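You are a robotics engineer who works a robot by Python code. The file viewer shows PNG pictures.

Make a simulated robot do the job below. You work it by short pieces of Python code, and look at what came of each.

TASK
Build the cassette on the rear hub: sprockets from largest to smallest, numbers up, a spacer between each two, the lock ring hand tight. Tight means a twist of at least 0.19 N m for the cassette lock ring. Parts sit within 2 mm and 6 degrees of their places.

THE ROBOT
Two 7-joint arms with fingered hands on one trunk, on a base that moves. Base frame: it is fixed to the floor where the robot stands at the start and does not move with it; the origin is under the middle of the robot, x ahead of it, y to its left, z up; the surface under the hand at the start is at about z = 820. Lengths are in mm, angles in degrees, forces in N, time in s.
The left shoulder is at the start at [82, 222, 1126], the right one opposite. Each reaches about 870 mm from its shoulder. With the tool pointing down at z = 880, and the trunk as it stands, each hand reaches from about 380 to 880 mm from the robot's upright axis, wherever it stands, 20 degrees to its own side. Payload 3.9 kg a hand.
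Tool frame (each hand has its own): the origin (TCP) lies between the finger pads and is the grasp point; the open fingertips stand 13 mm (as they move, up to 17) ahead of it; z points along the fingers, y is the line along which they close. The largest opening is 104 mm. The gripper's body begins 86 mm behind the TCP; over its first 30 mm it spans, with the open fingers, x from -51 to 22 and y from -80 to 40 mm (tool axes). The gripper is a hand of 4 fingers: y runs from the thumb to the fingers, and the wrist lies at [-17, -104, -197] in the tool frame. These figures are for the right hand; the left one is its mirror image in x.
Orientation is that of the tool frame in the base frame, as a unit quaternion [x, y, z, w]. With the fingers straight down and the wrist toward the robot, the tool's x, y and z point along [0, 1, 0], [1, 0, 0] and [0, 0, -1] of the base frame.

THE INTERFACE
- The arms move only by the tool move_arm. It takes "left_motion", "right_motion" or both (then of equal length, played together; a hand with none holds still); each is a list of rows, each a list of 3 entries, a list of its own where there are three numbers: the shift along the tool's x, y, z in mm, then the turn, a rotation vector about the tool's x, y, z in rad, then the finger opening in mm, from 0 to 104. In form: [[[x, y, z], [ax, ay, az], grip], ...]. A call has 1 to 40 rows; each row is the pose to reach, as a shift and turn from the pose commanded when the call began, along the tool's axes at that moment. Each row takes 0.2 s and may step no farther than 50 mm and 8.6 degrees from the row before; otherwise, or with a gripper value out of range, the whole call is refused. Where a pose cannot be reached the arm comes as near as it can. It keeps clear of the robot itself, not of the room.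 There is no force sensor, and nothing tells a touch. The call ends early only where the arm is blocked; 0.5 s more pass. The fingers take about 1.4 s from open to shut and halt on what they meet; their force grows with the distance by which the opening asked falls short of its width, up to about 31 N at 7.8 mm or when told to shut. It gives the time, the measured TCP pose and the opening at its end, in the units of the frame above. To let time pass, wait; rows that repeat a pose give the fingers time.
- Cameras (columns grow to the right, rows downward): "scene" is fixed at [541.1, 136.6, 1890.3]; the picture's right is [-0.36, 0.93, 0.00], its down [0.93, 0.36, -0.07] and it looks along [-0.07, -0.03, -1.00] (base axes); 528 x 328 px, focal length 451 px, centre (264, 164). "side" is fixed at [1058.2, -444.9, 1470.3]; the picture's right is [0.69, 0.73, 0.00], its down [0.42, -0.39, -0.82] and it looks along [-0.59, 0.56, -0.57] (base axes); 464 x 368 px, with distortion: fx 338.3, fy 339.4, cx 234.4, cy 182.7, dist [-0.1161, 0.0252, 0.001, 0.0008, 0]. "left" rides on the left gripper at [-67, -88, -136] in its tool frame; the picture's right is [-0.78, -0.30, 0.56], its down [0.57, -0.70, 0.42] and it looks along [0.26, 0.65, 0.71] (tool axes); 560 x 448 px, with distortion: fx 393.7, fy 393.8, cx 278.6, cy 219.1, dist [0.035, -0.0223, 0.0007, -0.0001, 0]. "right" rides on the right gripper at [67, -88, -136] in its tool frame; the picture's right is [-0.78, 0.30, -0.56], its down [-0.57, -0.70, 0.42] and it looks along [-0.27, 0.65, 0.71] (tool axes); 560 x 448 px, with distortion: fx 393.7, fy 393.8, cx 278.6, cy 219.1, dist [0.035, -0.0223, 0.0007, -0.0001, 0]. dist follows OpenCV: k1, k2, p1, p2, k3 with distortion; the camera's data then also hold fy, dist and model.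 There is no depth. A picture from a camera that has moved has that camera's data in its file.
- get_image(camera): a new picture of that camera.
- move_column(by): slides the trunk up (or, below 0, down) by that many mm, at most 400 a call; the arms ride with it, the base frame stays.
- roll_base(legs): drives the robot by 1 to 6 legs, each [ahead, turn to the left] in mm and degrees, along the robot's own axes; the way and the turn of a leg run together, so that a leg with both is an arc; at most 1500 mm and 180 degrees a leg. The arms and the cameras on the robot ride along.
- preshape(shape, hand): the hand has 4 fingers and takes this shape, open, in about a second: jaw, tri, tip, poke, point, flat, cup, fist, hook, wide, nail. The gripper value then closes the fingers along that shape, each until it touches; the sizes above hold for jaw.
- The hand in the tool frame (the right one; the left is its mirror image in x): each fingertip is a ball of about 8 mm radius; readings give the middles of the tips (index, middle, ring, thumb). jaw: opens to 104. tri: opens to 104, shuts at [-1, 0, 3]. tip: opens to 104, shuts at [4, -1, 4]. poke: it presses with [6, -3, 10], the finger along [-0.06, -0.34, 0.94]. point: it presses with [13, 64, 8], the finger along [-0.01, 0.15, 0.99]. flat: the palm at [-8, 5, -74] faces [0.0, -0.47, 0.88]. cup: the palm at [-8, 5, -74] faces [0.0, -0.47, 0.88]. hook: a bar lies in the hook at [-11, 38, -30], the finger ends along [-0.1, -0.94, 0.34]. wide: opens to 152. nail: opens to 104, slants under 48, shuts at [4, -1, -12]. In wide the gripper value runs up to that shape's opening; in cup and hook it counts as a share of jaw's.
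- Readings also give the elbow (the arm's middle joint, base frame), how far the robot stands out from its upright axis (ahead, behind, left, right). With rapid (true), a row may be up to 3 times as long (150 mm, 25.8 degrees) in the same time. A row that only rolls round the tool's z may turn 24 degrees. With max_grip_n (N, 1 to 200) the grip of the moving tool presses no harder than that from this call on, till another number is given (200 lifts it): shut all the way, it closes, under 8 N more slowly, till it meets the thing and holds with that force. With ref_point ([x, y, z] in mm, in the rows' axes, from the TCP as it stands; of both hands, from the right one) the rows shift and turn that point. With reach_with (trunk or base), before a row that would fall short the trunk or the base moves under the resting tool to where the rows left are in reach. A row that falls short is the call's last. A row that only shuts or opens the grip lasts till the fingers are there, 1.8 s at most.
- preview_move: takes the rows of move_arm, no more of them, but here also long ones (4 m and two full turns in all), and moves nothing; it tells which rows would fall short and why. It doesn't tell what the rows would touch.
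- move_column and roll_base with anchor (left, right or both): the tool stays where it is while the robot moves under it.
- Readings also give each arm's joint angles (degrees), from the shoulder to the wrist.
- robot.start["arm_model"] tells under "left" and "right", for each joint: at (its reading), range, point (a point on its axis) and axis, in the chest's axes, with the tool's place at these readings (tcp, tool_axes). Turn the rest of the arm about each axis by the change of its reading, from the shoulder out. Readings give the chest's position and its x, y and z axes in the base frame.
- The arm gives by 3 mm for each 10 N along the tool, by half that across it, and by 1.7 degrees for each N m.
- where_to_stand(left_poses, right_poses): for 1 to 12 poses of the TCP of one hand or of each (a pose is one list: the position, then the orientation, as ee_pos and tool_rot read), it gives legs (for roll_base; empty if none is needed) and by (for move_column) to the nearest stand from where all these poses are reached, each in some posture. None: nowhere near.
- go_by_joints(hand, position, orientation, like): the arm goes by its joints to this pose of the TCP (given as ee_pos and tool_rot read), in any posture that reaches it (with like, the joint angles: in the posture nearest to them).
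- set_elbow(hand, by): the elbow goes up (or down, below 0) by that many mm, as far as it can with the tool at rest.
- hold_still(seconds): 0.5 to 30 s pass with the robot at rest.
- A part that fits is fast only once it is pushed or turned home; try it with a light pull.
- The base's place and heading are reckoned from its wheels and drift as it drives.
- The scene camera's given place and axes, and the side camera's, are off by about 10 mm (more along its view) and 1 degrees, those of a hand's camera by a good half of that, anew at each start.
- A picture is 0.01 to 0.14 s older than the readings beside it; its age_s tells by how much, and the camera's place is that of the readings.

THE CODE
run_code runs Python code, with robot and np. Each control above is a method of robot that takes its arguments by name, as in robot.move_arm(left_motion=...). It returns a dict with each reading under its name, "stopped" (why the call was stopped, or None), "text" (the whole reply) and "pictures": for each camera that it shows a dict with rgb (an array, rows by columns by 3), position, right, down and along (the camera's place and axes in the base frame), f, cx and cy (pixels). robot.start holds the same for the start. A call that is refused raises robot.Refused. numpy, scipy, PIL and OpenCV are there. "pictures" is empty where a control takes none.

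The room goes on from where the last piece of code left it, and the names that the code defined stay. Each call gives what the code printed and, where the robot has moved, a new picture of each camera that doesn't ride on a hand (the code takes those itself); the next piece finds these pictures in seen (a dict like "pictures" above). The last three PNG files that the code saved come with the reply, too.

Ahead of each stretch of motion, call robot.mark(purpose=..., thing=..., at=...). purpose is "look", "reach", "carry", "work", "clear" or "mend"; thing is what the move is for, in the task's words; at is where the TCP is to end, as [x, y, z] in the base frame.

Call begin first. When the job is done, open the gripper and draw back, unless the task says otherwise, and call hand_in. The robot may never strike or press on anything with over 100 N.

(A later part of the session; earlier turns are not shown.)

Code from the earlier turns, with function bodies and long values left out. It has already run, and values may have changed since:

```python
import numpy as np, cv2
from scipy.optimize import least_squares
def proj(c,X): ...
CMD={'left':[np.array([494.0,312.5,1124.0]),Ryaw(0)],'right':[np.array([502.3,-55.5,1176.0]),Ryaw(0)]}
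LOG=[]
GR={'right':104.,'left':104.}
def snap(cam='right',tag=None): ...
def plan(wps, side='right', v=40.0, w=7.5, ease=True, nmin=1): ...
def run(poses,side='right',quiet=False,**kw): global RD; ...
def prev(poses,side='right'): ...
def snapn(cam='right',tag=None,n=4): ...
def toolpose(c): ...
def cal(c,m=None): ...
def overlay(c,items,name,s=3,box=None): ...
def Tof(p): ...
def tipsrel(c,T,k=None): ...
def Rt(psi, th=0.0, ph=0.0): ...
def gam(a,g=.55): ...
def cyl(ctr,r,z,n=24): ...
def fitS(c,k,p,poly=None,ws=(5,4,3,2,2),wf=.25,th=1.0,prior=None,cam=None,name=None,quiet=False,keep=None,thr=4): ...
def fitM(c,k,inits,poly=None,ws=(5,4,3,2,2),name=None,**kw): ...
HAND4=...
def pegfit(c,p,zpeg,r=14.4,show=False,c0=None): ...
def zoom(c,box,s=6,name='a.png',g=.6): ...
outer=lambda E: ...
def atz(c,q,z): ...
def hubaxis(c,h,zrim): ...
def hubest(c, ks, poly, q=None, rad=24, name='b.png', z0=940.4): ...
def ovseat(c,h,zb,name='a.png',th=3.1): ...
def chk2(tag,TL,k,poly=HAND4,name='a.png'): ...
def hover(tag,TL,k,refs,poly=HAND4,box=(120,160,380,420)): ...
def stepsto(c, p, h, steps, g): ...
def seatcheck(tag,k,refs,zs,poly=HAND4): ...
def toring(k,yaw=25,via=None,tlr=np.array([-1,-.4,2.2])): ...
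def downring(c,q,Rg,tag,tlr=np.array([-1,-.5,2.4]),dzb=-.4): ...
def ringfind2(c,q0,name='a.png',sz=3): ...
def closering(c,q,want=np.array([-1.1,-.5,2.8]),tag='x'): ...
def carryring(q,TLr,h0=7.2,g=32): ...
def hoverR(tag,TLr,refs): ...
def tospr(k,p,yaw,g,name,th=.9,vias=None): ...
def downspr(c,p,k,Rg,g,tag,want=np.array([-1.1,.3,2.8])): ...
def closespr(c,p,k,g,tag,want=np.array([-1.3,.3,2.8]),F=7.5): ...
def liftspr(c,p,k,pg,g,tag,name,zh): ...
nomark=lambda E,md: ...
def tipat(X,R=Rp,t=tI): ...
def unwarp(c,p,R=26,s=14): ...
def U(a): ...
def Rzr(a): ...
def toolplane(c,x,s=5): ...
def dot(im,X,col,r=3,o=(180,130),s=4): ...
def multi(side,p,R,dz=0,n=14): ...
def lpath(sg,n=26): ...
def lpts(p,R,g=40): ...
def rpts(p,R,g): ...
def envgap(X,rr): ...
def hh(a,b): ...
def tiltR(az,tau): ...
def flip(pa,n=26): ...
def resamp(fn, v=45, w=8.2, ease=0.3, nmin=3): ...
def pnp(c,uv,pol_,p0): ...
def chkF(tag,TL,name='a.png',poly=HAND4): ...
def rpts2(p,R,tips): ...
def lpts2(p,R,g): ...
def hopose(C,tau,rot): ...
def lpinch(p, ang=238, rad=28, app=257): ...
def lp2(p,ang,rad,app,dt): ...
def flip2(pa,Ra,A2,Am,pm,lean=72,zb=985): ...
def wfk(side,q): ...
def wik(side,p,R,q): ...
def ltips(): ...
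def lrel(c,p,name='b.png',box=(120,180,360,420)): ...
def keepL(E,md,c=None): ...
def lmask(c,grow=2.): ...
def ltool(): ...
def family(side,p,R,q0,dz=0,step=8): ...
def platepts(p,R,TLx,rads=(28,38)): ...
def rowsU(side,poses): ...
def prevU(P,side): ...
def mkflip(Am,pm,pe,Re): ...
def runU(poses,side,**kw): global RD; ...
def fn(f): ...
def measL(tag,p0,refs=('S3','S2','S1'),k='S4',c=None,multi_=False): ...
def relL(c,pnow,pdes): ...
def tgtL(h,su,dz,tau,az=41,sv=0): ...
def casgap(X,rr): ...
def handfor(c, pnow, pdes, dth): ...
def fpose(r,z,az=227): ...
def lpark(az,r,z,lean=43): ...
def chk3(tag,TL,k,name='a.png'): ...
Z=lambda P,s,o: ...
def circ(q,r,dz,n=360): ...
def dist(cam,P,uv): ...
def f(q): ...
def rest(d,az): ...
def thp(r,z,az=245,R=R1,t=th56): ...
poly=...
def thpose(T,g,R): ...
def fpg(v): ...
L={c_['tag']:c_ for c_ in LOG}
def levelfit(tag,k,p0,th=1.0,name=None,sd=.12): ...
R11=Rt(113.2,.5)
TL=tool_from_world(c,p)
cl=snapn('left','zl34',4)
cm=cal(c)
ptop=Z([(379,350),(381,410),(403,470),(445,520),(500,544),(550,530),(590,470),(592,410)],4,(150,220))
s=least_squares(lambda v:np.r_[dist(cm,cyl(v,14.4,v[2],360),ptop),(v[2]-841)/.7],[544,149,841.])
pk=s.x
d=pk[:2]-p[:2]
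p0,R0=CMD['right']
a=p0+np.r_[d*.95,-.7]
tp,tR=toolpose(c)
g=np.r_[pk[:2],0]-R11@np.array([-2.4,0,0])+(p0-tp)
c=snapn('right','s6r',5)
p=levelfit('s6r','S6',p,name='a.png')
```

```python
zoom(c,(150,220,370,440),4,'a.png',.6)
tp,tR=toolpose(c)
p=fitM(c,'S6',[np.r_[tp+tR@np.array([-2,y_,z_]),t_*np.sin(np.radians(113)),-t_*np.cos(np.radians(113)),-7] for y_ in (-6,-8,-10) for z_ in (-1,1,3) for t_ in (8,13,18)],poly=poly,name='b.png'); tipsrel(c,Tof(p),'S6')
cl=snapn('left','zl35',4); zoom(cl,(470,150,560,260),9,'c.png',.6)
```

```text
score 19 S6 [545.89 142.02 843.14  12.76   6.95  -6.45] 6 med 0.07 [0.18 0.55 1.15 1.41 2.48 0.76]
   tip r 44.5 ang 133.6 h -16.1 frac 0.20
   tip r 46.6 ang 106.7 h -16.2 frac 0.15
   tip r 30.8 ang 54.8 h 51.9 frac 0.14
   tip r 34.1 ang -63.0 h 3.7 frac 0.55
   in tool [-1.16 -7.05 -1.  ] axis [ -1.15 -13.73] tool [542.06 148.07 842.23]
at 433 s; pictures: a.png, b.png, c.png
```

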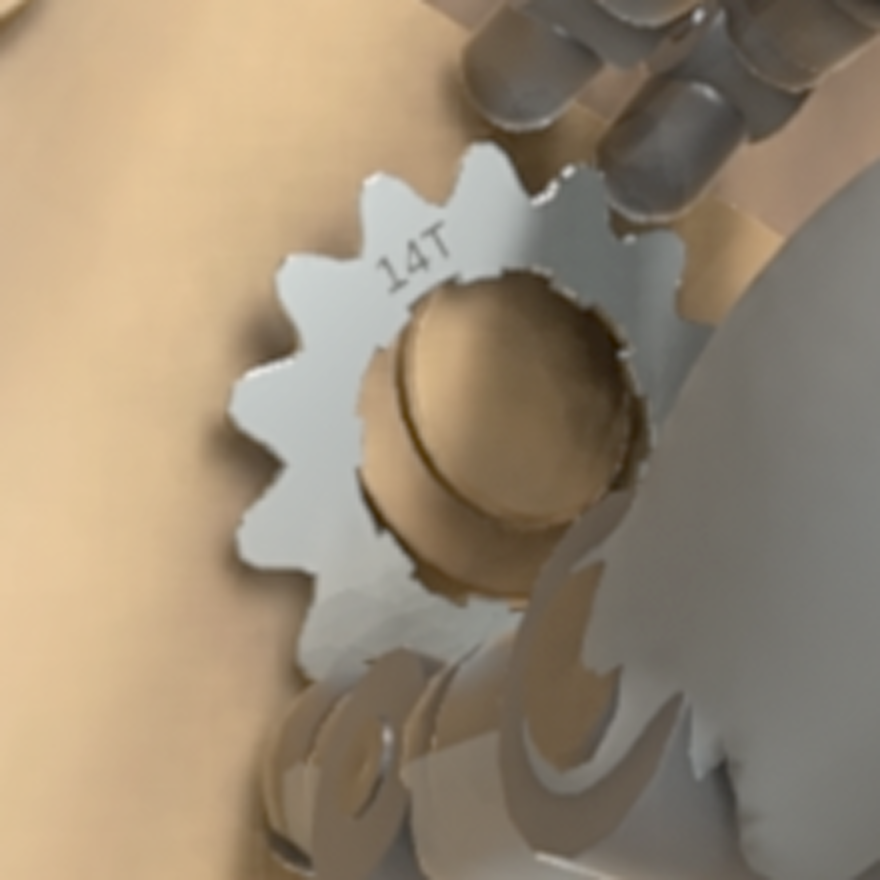

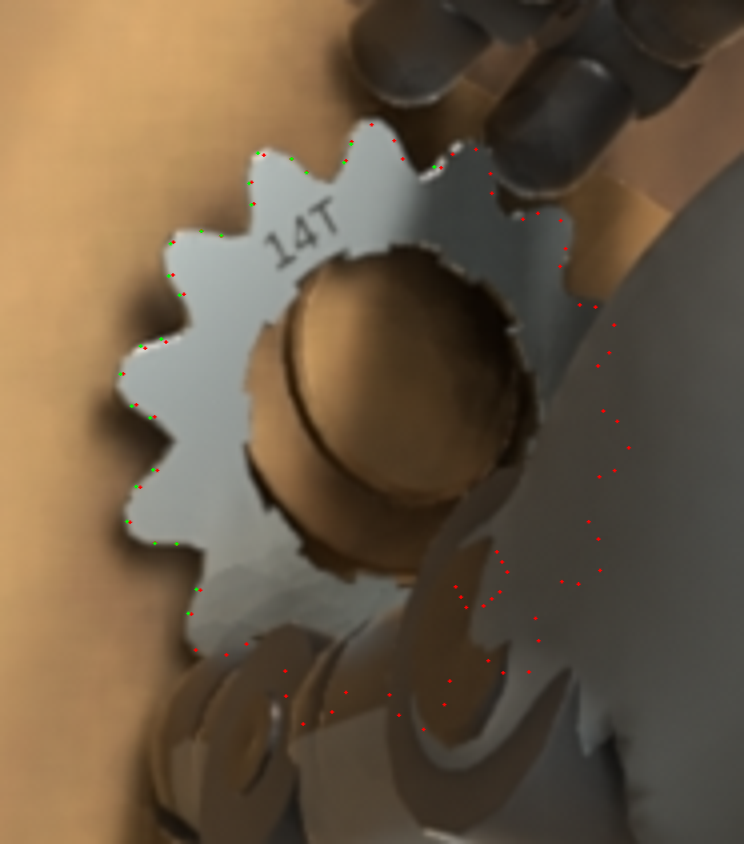

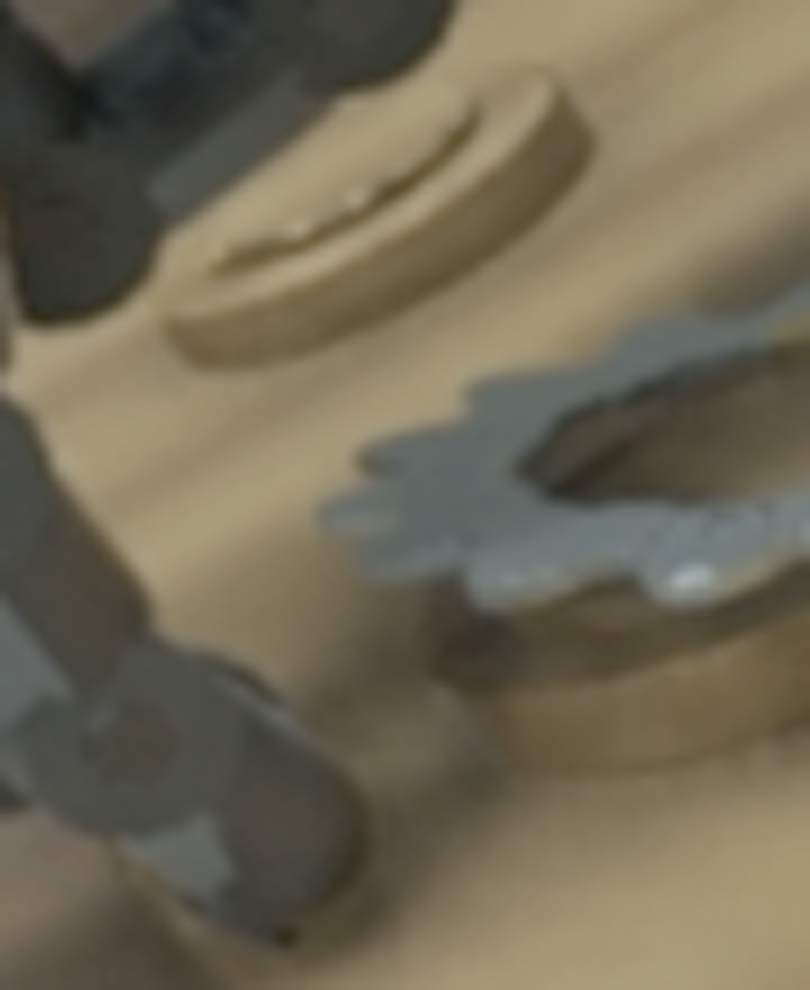

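```python
p0,R0=CMD['right']
run([(p0,R0,75)])
c=snapn('right','s6s',4); tp,tR=toolpose(c)
p=fitM(c,'S6',[np.r_[tp+tR@np.array([-2,y_,z_]),t_*np.sin(np.radians(113)),-t_*np.cos(np.radians(113)),-7] for y_ in (-5,-7,-9) for z_ in (0,2) for t_ in (5,9)],poly=poly,name='b.png'); tipsrel(c,Tof(p),'S6')
zoom(c,(150,220,370,440),4,'a.png',.6)
```

```text
t 434.0 stop None pos [541.4, 147.9, 841.8] d [ 0.4  0.3 -0.9] yaw 113.1 drot [ 0.08  0.03 -0.13] grip 76.4
   tips [[11.2, 45.4, 4.1], [-11.3, 44.6, 4.3], [-30.0, -6.6, -54.0], [0.3, -46.9, 2.4]] q [79.3, 47.5, -127.9, 83.4, 4.3, 23.8, 61.6] elbow [500.9, -164.2, 1287.1] chest [38.0, 8.2, 1298.5]
score 16 S6 [545.17 142.1  844.09   6.93  -0.88  -6.7 ] 8 med 0.13 [0.12 0.93 1.7  0.84 1.94 0.51]
   tip r 52.7 ang 133.3 h -10.4 frac 0.19
   tip r 51.3 ang 108.4 h -12.0 frac 0.22
   tip r 33.0 ang 38.2 h 49.6 frac 0.49
   tip r 40.5 ang -62.0 h -0.6 frac 0.59
   in tool [-0.71 -6.64 -2.14] axis [ 3.74 -5.45] tool [541.9  147.96 842.03]
at 434 s; pictures: scene, side, b.png, a.png
```

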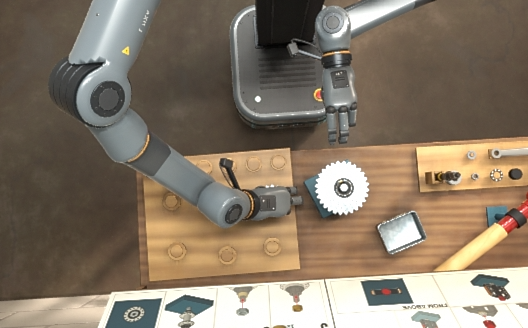

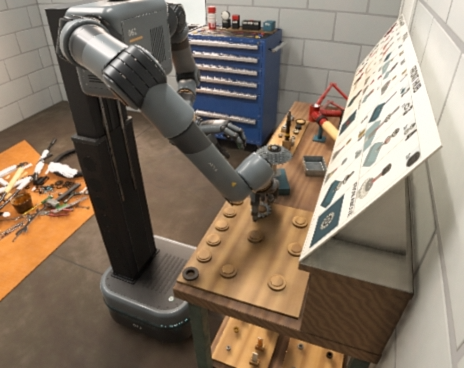

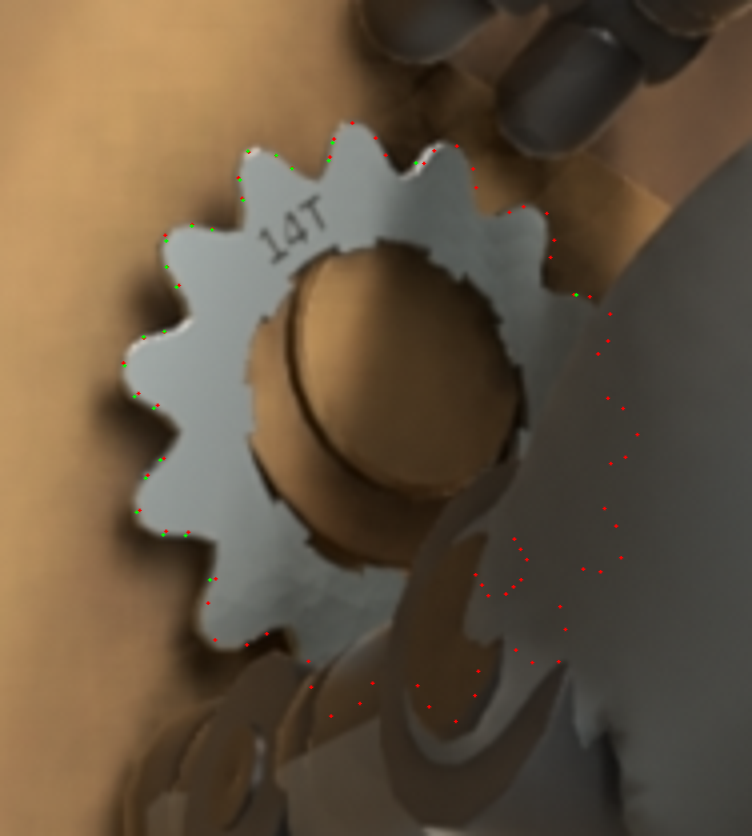

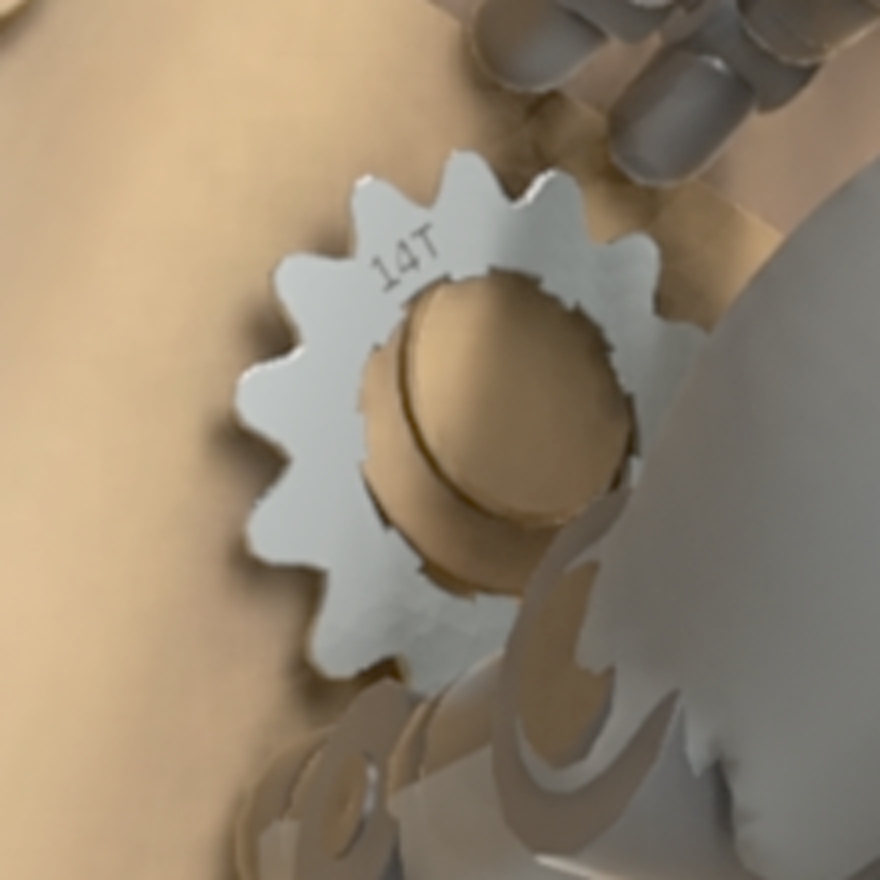

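```python
polyT=np.array([[560,180],[430,120],[350,120],[290,160],[258,225],[262,243],[295,246],[300,264],[322,270],[335,270],[324,300],[306,340],[284,350],[276,385],[245,388],[215,400],[205,448],[560,448]],float)
p=fitS(c,'S6',p,poly=polyT,ws=(4,3,2,2),name='b.png'); tipsrel(c,Tof(p),'S6')
cm=cal(c); ptop=Z([(420,310),(409,370),(420,425),(450,480),(500,517),(550,521),(600,490),(627,430)],4,(150,220))
s=least_squares(lambda v:np.r_[dist(cm,cyl(v,14.4,v[2],360),ptop),(v[2]-840.7)/.5],[544,149,841.]); pk=s.x; d=pk[:2]-p[:2]; print(pk.round(2),s.fun.round(1),d.round(2),'peg in tool',(tR.T@(pk-tp)).round(2))
```

```text
S6 [545.25 142.67 842.67   6.81   1.85  -6.14] 22 med 0.16 [0.09 0.26 0.34 0.3  0.52 0.13]
   tip r 52.2 ang 132.8 h -10.3 frac 0.17
   tip r 50.9 ang 107.6 h -10.9 frac 0.19
   tip r 30.6 ang 39.4 h 52.4 frac 0.54
   tip r 40.8 ang -62.7 h 1.5 frac 0.56
   in tool [-1.01 -6.17 -0.71] axis [ 1.19 -6.4 ] tool [541.9  147.96 842.03]
[543.55 149.08 840.68] [ 0.1  0.2  0.3  0.3  0.4  0.2  0.6  0.4 -0. ] [-1.7   6.41] peg in tool [-1.96  0.38  1.34]
at 434 s; pictures: b.png
```

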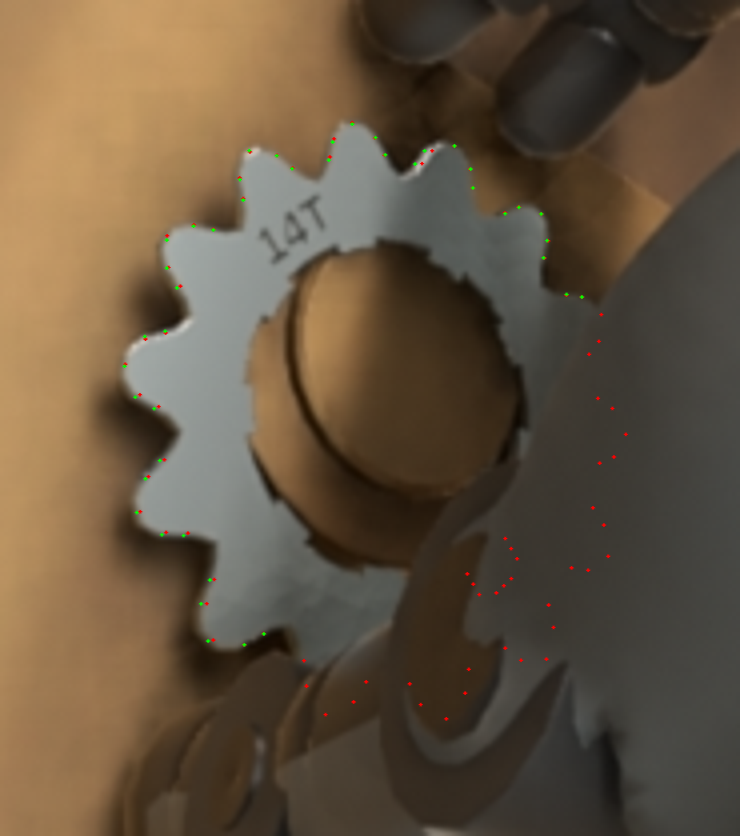

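```python
run([(p0,R0,68),(p0,R0,64),(p0,R0,60.5),(p0,R0,57)])
c=snapn('right','s6t',5); L['s6t']=c; tp,tR=toolpose(c)
p=fitM(c,'S6',[np.r_[tp+tR@np.array([-2,y_,z_]),t_*np.sin(np.radians(113)),-t_*np.cos(np.radians(113)),-6.5] for y_,z_,t_ in ((0,1.7,0),(-1,1.7,0),(-2.5,0,4),(-4,0,6))],poly=HAND4,name='b.png'); tipsrel(c,Tof(p),'S6')
p=levelfit('s6t','S6',p,name='a.png'); print('peg rel plate',pegfit(c,p,p[2]+.3))
```

```text
t 435.9 stop None pos [541.3, 147.8, 842.4] d [ 0.3  0.2 -0.3] yaw 113.1 drot [-0.03  0.01 -0.13] grip 53.4
   tips [[10.4, 35.2, 4.0], [-11.3, 33.8, 3.9], [-29.4, -6.8, -55.5], [0.3, -33.9, 3.5]] q [79.5, 47.5, -127.9, 83.5, 4.2, 23.8, 61.8] elbow [503.1, -165.0, 1289.7] chest [38.0, 7.9, 1298.5]
score 18 S6 [543.42 143.17 838.08  -0.37  17.93  -6.11] 13 med 0.15 [0.1  0.31 0.38 0.25 0.34 0.15]
   tip r 40.9 ang 132.1 h -6.6 frac 0.14
   tip r 40.5 ang 102.5 h -0.2 frac 0.99
   tip r 12.6 ang 52.4 h 65.8 frac 0.04
   tip r 28.7 ang -62.2 h 4.0 frac 0.58
   in tool [ 0.35 -4.97  4.52] axis [-16.15  -6.05] tool [541.83 147.85 842.64]
s6t [547.78 154.86 825.94   0.02   0.    -9.88] in tool [-8.29  3.97 16.7 ] h [13.1, 13.1, 12.9] r [36.3, 29.9, 38.9]
peg rel plate [ 0.1 -3.5]
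at 436 s; pictures: scene, side, b.png, a.png
```

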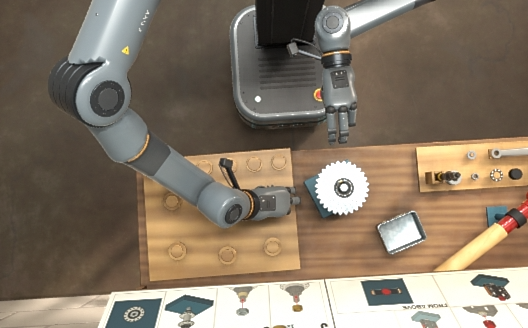

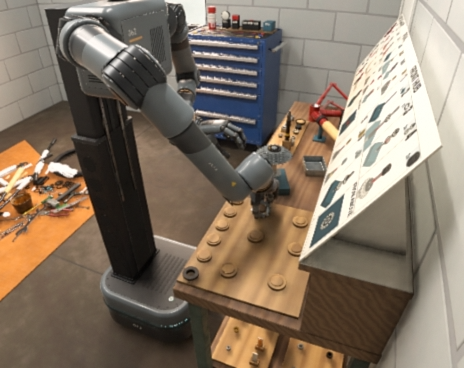

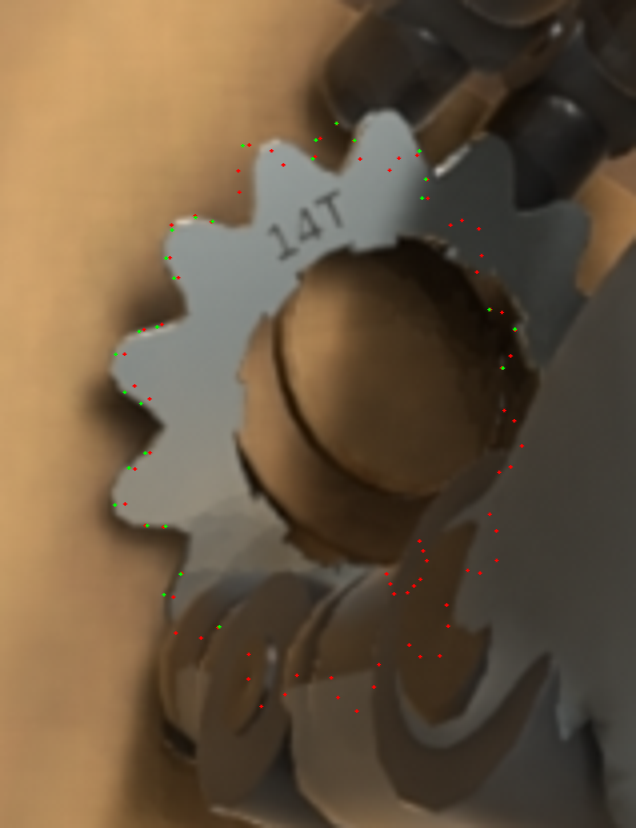

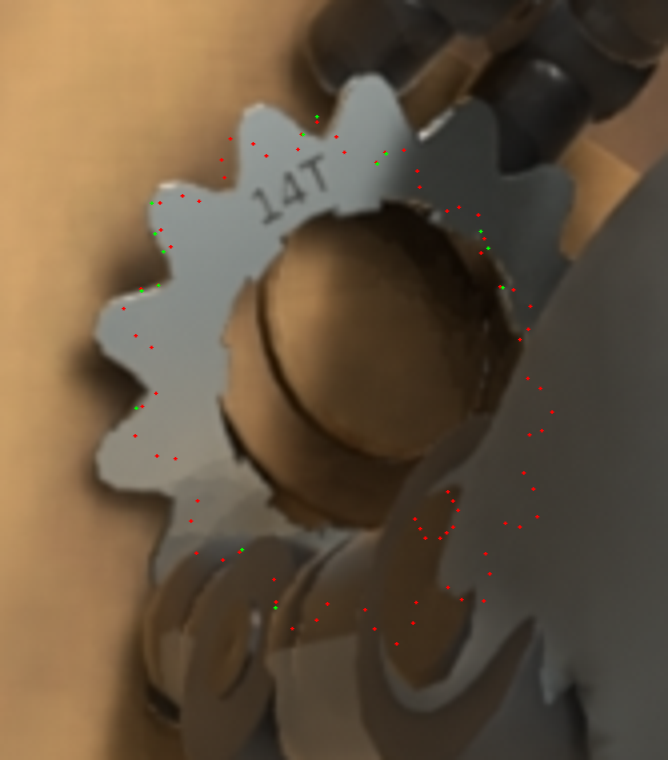

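```python
cs=[x for x in LOG if x['tag']=='s6s'][0]; off=cs['cmd']['right'][0]-toolpose(cs)[0]
pc=np.array([545.25,142.67]); RM=Rt(112,10.); uy=U(112)
def tipsat(g): return np.array([[9.3,g/2+7.7,4.0],[-11.1,g/2+7.9,4.0],[0.2,-(g/2+8.7),3.0]])
def mixed(yt,zt,g=42,R=RM,ctr=pc): return np.r_[ctr,zt]+uy*yt+U(202)*1.5-R@tipsat(g)[2]+off
p0,R0=CMD['right']
m1=mixed(-40,845.5)
wps=[(p0+[0,0,.5],R0,72),(mixed(-43,848,70,Rt(112.5,7)),Rt(112.5,7),70),(m1,RM,42)]
P=[wps[0]]; sv=(CMD['right'],GR['right']); CMD['right']=[wps[0][0],R0]; GR['right']=72; P+=plan(wps[1:],v=5,w=3); CMD['right'],GR['right']=sv
T=Tof([545.25,142.67,842.2,6.8,1.9,-6.1])
for p_,R_,g_ in P:
    l=(p_-off+tipsat(g_)@R_.T-T[0])@T[1]; print([(round(np.hypot(*x[:2])),float(round(x[2],1))) for x in l],round(g_))
print(prev(P)[:60])
```

```text
[(50, -9.2), (50, -9.5), (39, 1.7)] 72
[(50, -3.9), (51, -4.3), (39, 4.7)] 72
[(50, 3.2), (50, 2.8), (39, 8.6)] 72
[(47, 9.4), (47, 9.1), (41, 11.1)] 70
[(40, 11.3), (40, 11.0), (42, 10.4)] 64
[(29, 11.4), (29, 11.1), (41, 9.4)] 51
[(22, 10.3), (22, 10.1), (39, 8.2)] 42
every row is in reach
right fingertips at the last pose, as
at 436 s; pictures: scene, side
```

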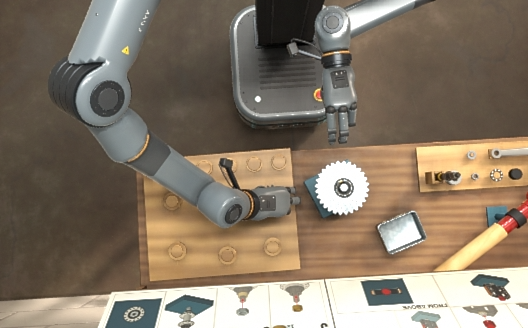

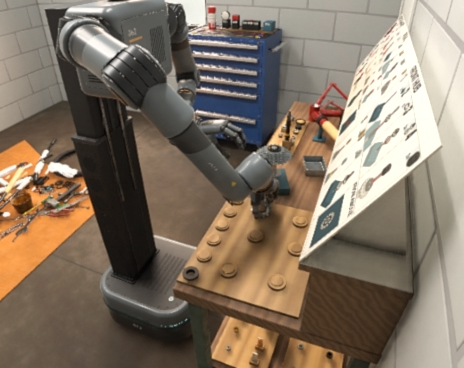

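```python
robot.mark(purpose='mend',thing='14T sprocket',at=[float(x) for x in m1.round()])
run([(p0,R0,72)]+P[1:])
c=snapn('right','s6u',5); tp,tR=toolpose(c); zoom(c,(150,220,370,440),4,'a.png',.6)
polyU=np.array([[560,180],[430,120],[350,120],[290,160],[258,225],[258,275],[290,282],[296,300],[325,300],[308,334],[284,345],[278,355],[238,350],[220,380],[222,448],[560,448]],float)
p=fitM(c,'S6',[[545.25+dx,142.67+dy,842.2,6.8,1.9,-6.1] for dx,dy in ((0,0),(0,-2),(0,2),(2,0),(-2,0))],poly=polyU,name='b.png'); tipsrel(c,Tof(p),'S6')
cl=snapn('left','zl36',4); zoom(cl,(470,150,560,260),9,'c.png',.6)
```

```text
t 438.2 stop None pos [547.8, 131.6, 853.4] d [ 0.4  0.2 -0.9] yaw 112.2 drot [ 0.08 -0.08  0.23] grip 45.7
   tips [[9.9, 30.9, 4.3], [-11.0, 30.7, 3.5], [-30.2, -6.8, -54.3], [-0.2, -28.8, 3.2]] q [71.2, 54.9, -119.4, 84.1, 6.6, 29.9, 52.4] elbow [495.3, -208.5, 1270.1] chest [38.1, 8.1, 1298.5]
score 24 S6 [544.84 145.12 841.1    7.04   3.08  -6.62] 12 med 0.16 [0.11 0.9  0.87 0.46 0.46 0.38]
   tip r 22.9 ang 151.3 h 11.3 frac 0.89
   tip r 21.0 ang 94.7 h 12.2 frac 0.69
   tip r 34.4 ang -7.9 h 68.5 frac 0.70
   tip r 40.4 ang -64.2 h 10.1 frac 0.51
   in tool [-2.35 11.09 14.88] axis [-0.24  2.29] tool [547.78 131.73 853.83]
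at 438 s; pictures: scene, side, a.png, b.png, c.png
```

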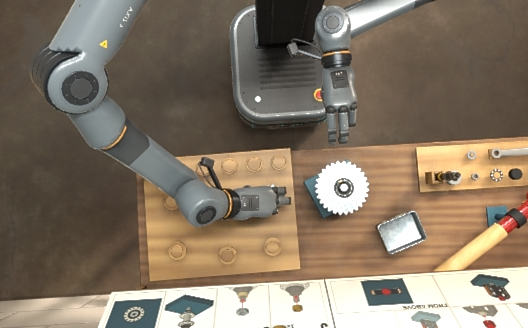

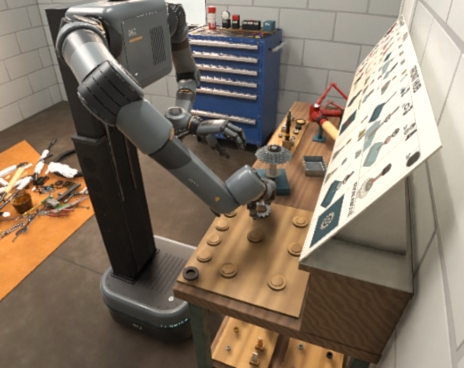

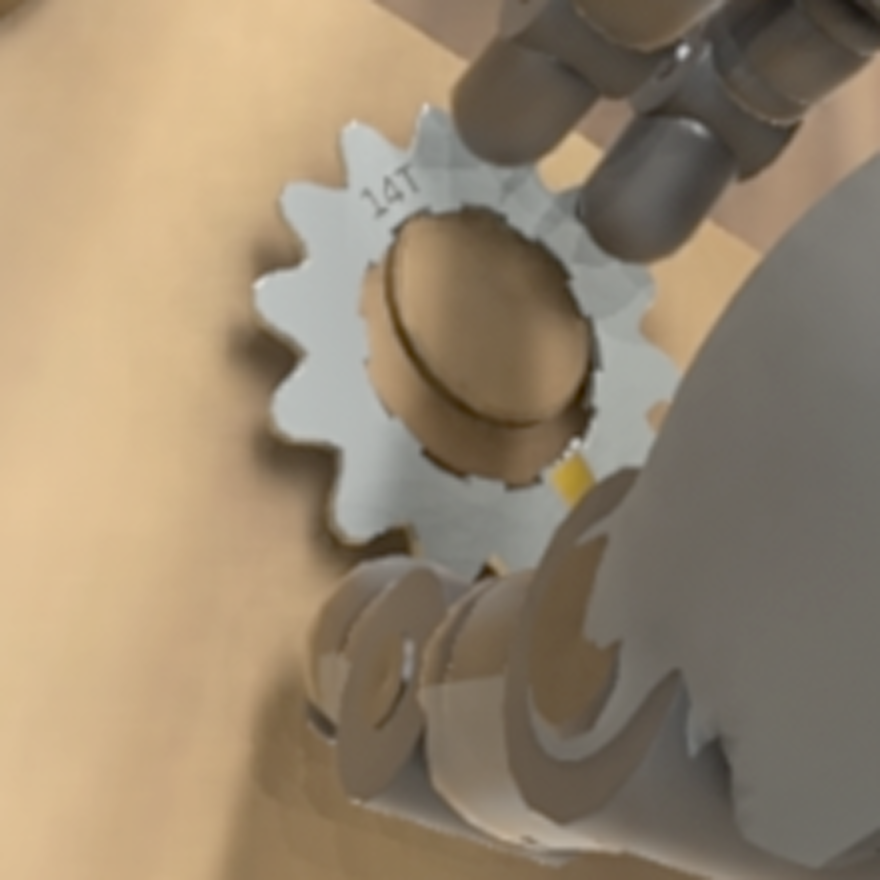

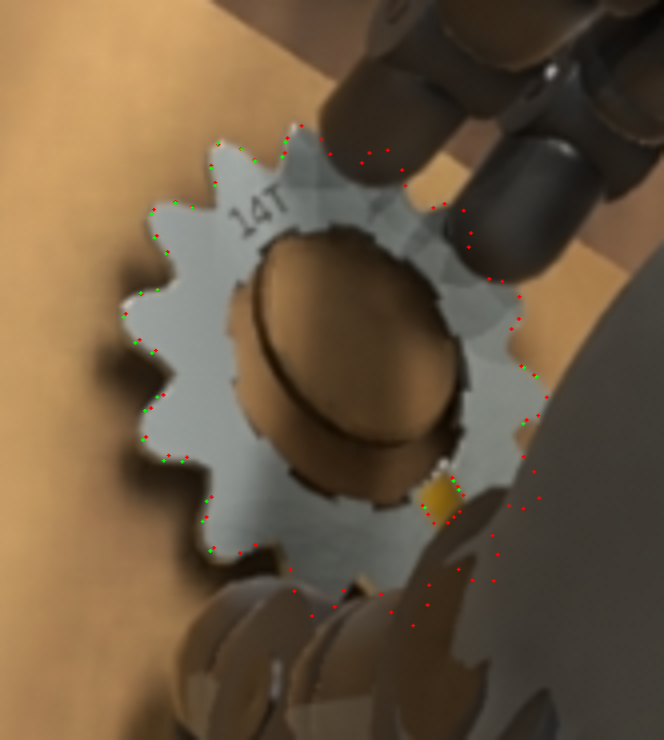

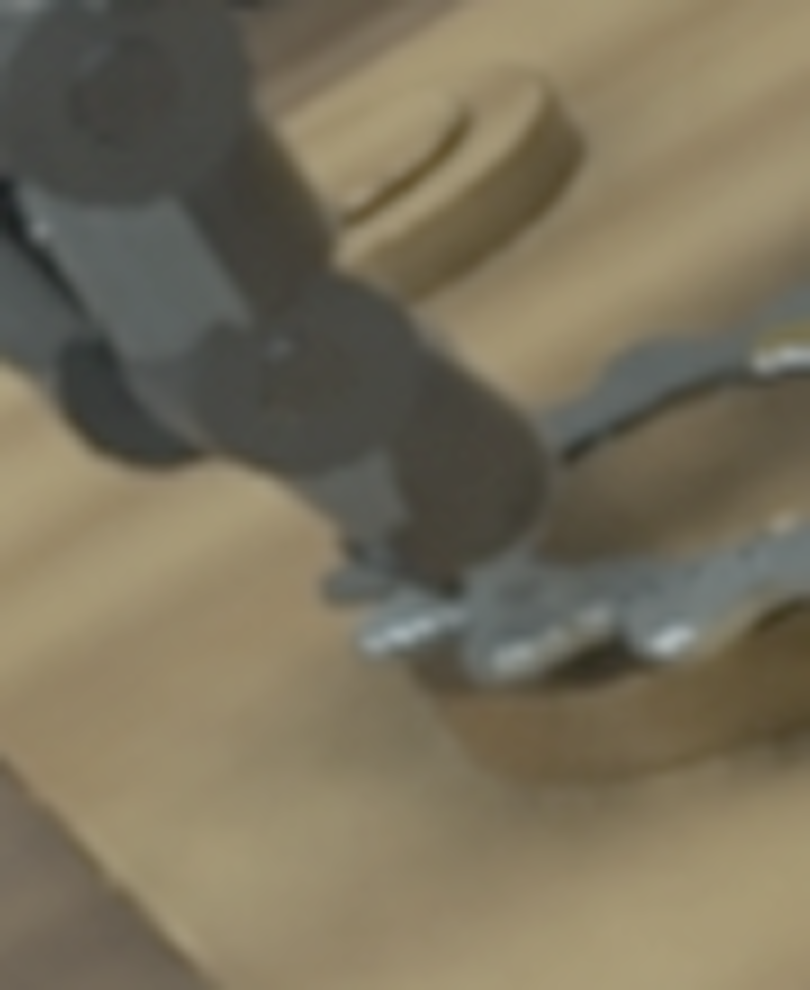

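```python
p0,R0=CMD['right']
P=[(p0+[0,0,-2.6],R0,42),(p0+[0,0,-4.7]+uy*.8,R0,42)]+[(p0+[0,0,-4.8]+uy*s_,R0,42) for s_ in (2.5,4.8,7,8.8)]
run(P)
c=snapn('right','s6v',5); tp,tR=toolpose(c); zoom(c,(150,220,370,440),4,'a.png',.6)
p=fitM(c,'S6',[[543.5+dx,148+dy,z_,t_,0,-6.1] for dx,dy in ((0,0),(1,-3),(-1,2)) for z_,t_ in ((842,0),(840,0),(841,5))],poly=polyU,name='b.png'); tipsrel(c,Tof(p),'S6')
cl=snapn('left','zl37',4); zoom(cl,(470,150,560,260),9,'c.png',.6)
```

```text
t 439.8 stop None pos [544.0, 138.4, 849.3] d [-0.1 -1.2 -0.2] yaw 112.2 drot [-0.05 -0.1   0.21] grip 41.9
   tips [[9.4, 29.8, 3.5], [-11.0, 29.2, 3.4], [-29.7, -7.2, -53.6], [-0.3, -29.7, 3.4]] q [70.7, 53.4, -119.0, 83.3, 6.8, 29.1, 52.5] elbow [495.3, -203.9, 1264.7] chest [37.9, 8.1, 1298.5]
score 15 S6 [546.42 178.67 810.02  15.86 -13.31 -14.66] 9 med 0.23 [0.11 0.6  0.63 0.96 0.92 0.57]
   tip r 11.9 ang -154.8 h 45.6 frac 0.98
   tip r 7.8 ang 46.4 h 39.4 frac 0.81
   tip r 55.5 ang -3.6 h 87.8 frac 0.86
   tip r 57.5 ang -57.1 h 42.8 frac 0.78
   in tool [-15.93  27.74  43.21] axis [17.8  -0.06] tool [544.76 140.43 847.78]
at 442 s; pictures: scene, side, a.png, b.png, c.png
```

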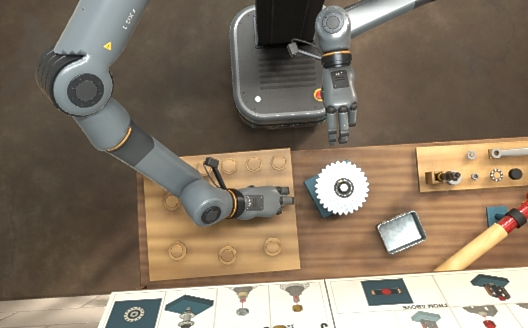

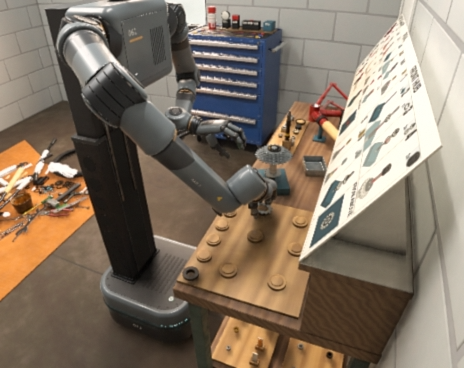

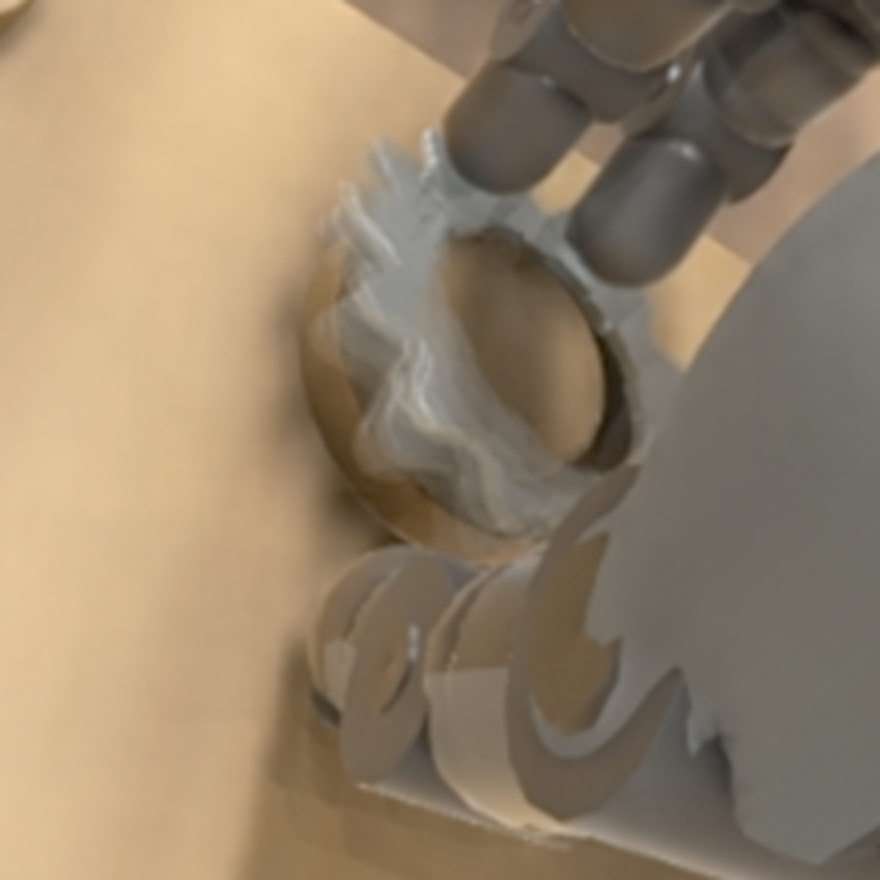

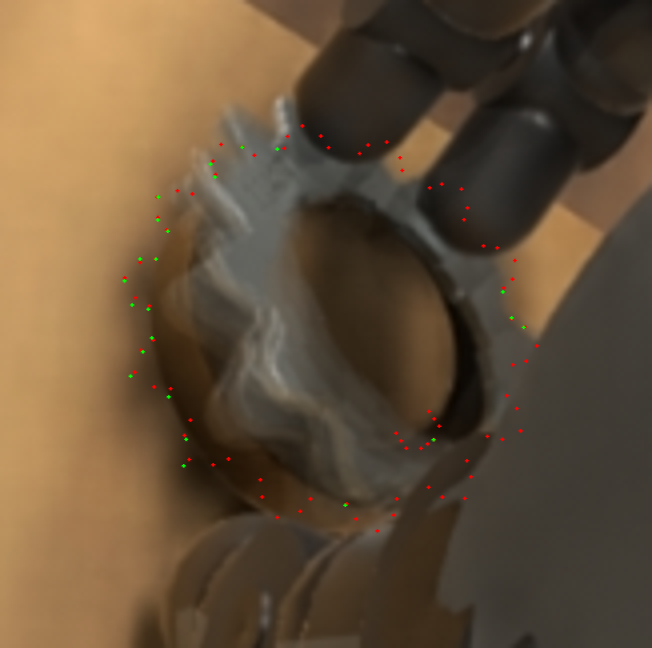

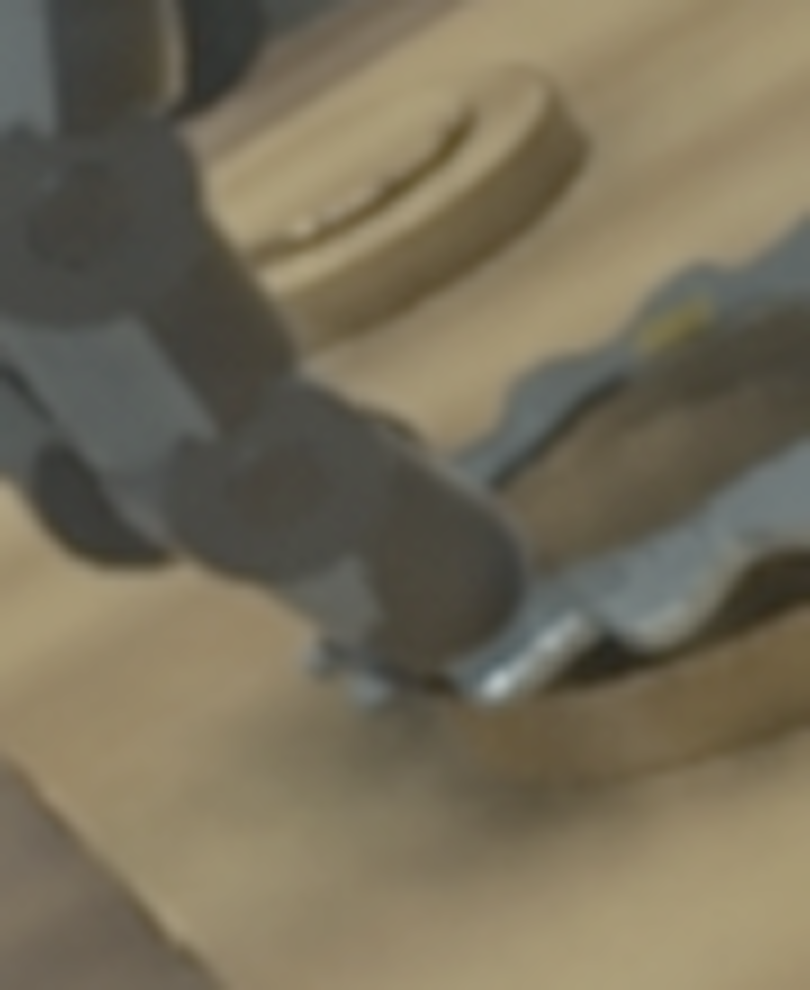

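```python
c=snap('right','s6w'); zoom(c,(150,220,370,440),4,'a.png',.6); c2=snap('right','s6w2'); zoom(c2,(150,220,370,440),4,'b.png',.6)
cl=snap('left','zl38'); zoom(cl,(470,150,560,260),9,'c.png',.6)
```

```text
at 442 s; pictures: a.png, b.png, c.png
```

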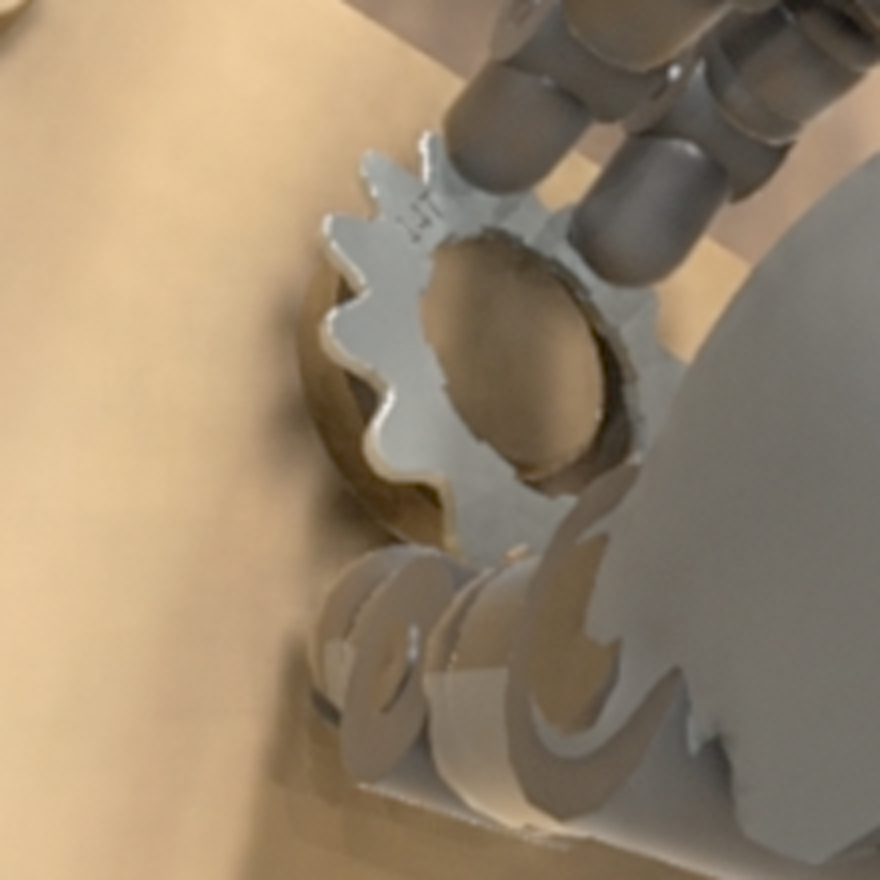

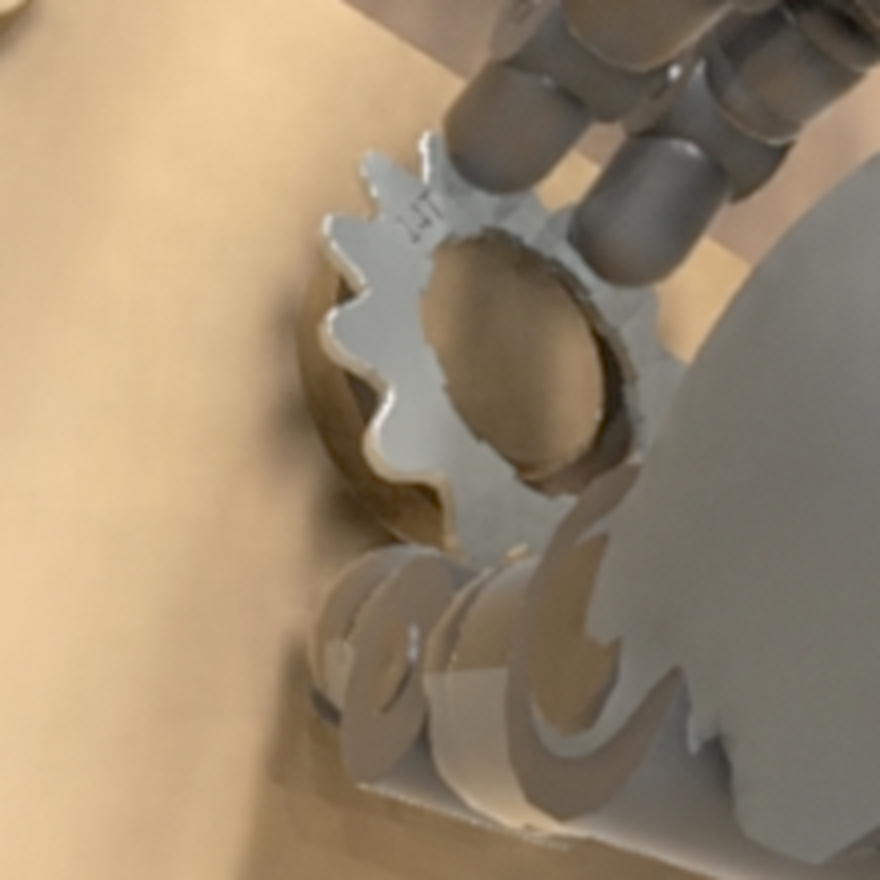

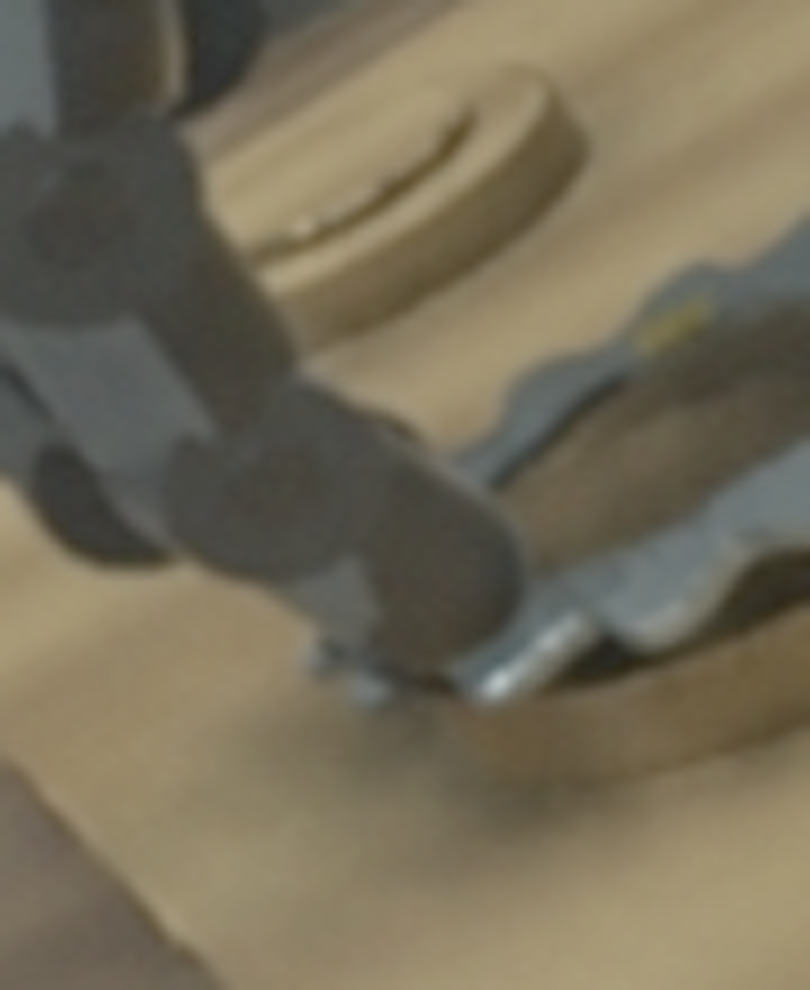

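```python
c=snapn('right','s6x',5); tp,tR=toolpose(c)
uv=Z([(657,298),(428,131),(370,152),(329,218),(333,322),(380,440)],4,(150,220))
pp=pnp(c,uv,[(30.34,360/14*i) for i in (3,6,7,8,9,10)],[543,149,845,-12,-4,-6])
polyV=np.array([[560,180],[430,120],[350,120],[290,160],[260,225],[260,262],[275,272],[290,272],[294,290],[310,294],[318,285],[325,300],[308,334],[284,345],[278,358],[238,354],[220,380],[222,448],[560,448]],float)
p=fitS(c,'S6',pp,poly=polyV,ws=(3,2,2),name='a.png',th=1.5); tipsrel(c,Tof(p),'S6')
cc=dict(c); cc['rgb']=gam(c['rgb'],.5); cm=cal(c); 
pe_=Z([(545,258),(580,295),(600,345),(603,400),(588,445),(560,470)],4,(150,220)); re_=Z([(303,300),(300,350),(312,420),(345,480),(390,530)],4,(150,220))
s=least_squares(lambda v:np.r_[dist(cm,cyl(v,14.4,v[2],360),pe_),dist(cm,cyl(v,21.5,v[2]-10.3,360),re_)*.3,(v[2]-(840.68-842.03+842.7+tp[2]-c['cmd']['right'][0][2]))/.5],[543,149,840.]); pk=s.x; print(pk.round(2),s.fun.round(1))
overlay(cc,[(proj(cm,cyl(pk,14.4,pk[2],48)),(255,0,0)),(proj(cm,cyl(pk,21.5,pk[2]-2.2,48)),(0,255,0)),(proj(cm,cyl(pk,21.5,pk[2]-10.3,48)),(0,255,255))],'b.png',7,(210,240,330,370))
```

```text
pnp [546.3 148.5 844.4  -8.9  -0.9  -1. ] rms 0.68
S6 [546.35 149.55 843.2   -6.95   0.02   0.36] 12 med 0.15 [0.11 0.81 0.77 0.39 0.3  0.2 ]
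   tip r 25.8 ang 146.8 h 8.0 frac 0.71
   tip r 21.3 ang 96.5 h 8.9 frac 0.76
   tip r 37.6 ang -32.3 h 54.2 frac 0.75
   tip r 36.3 ang -75.1 h -8.2 frac 0.08
   in tool [-5.    7.08  5.92] axis [-2.77 16.12] tool [544.74 140.26 847.8 ]
[543.93 151.23 839.87] [1.  1.2 0.2 0.8 0.3 1.2 0.6 0.5 0.6 0.5 0.6 0.4]
at 442 s; pictures: a.png, b.png
```

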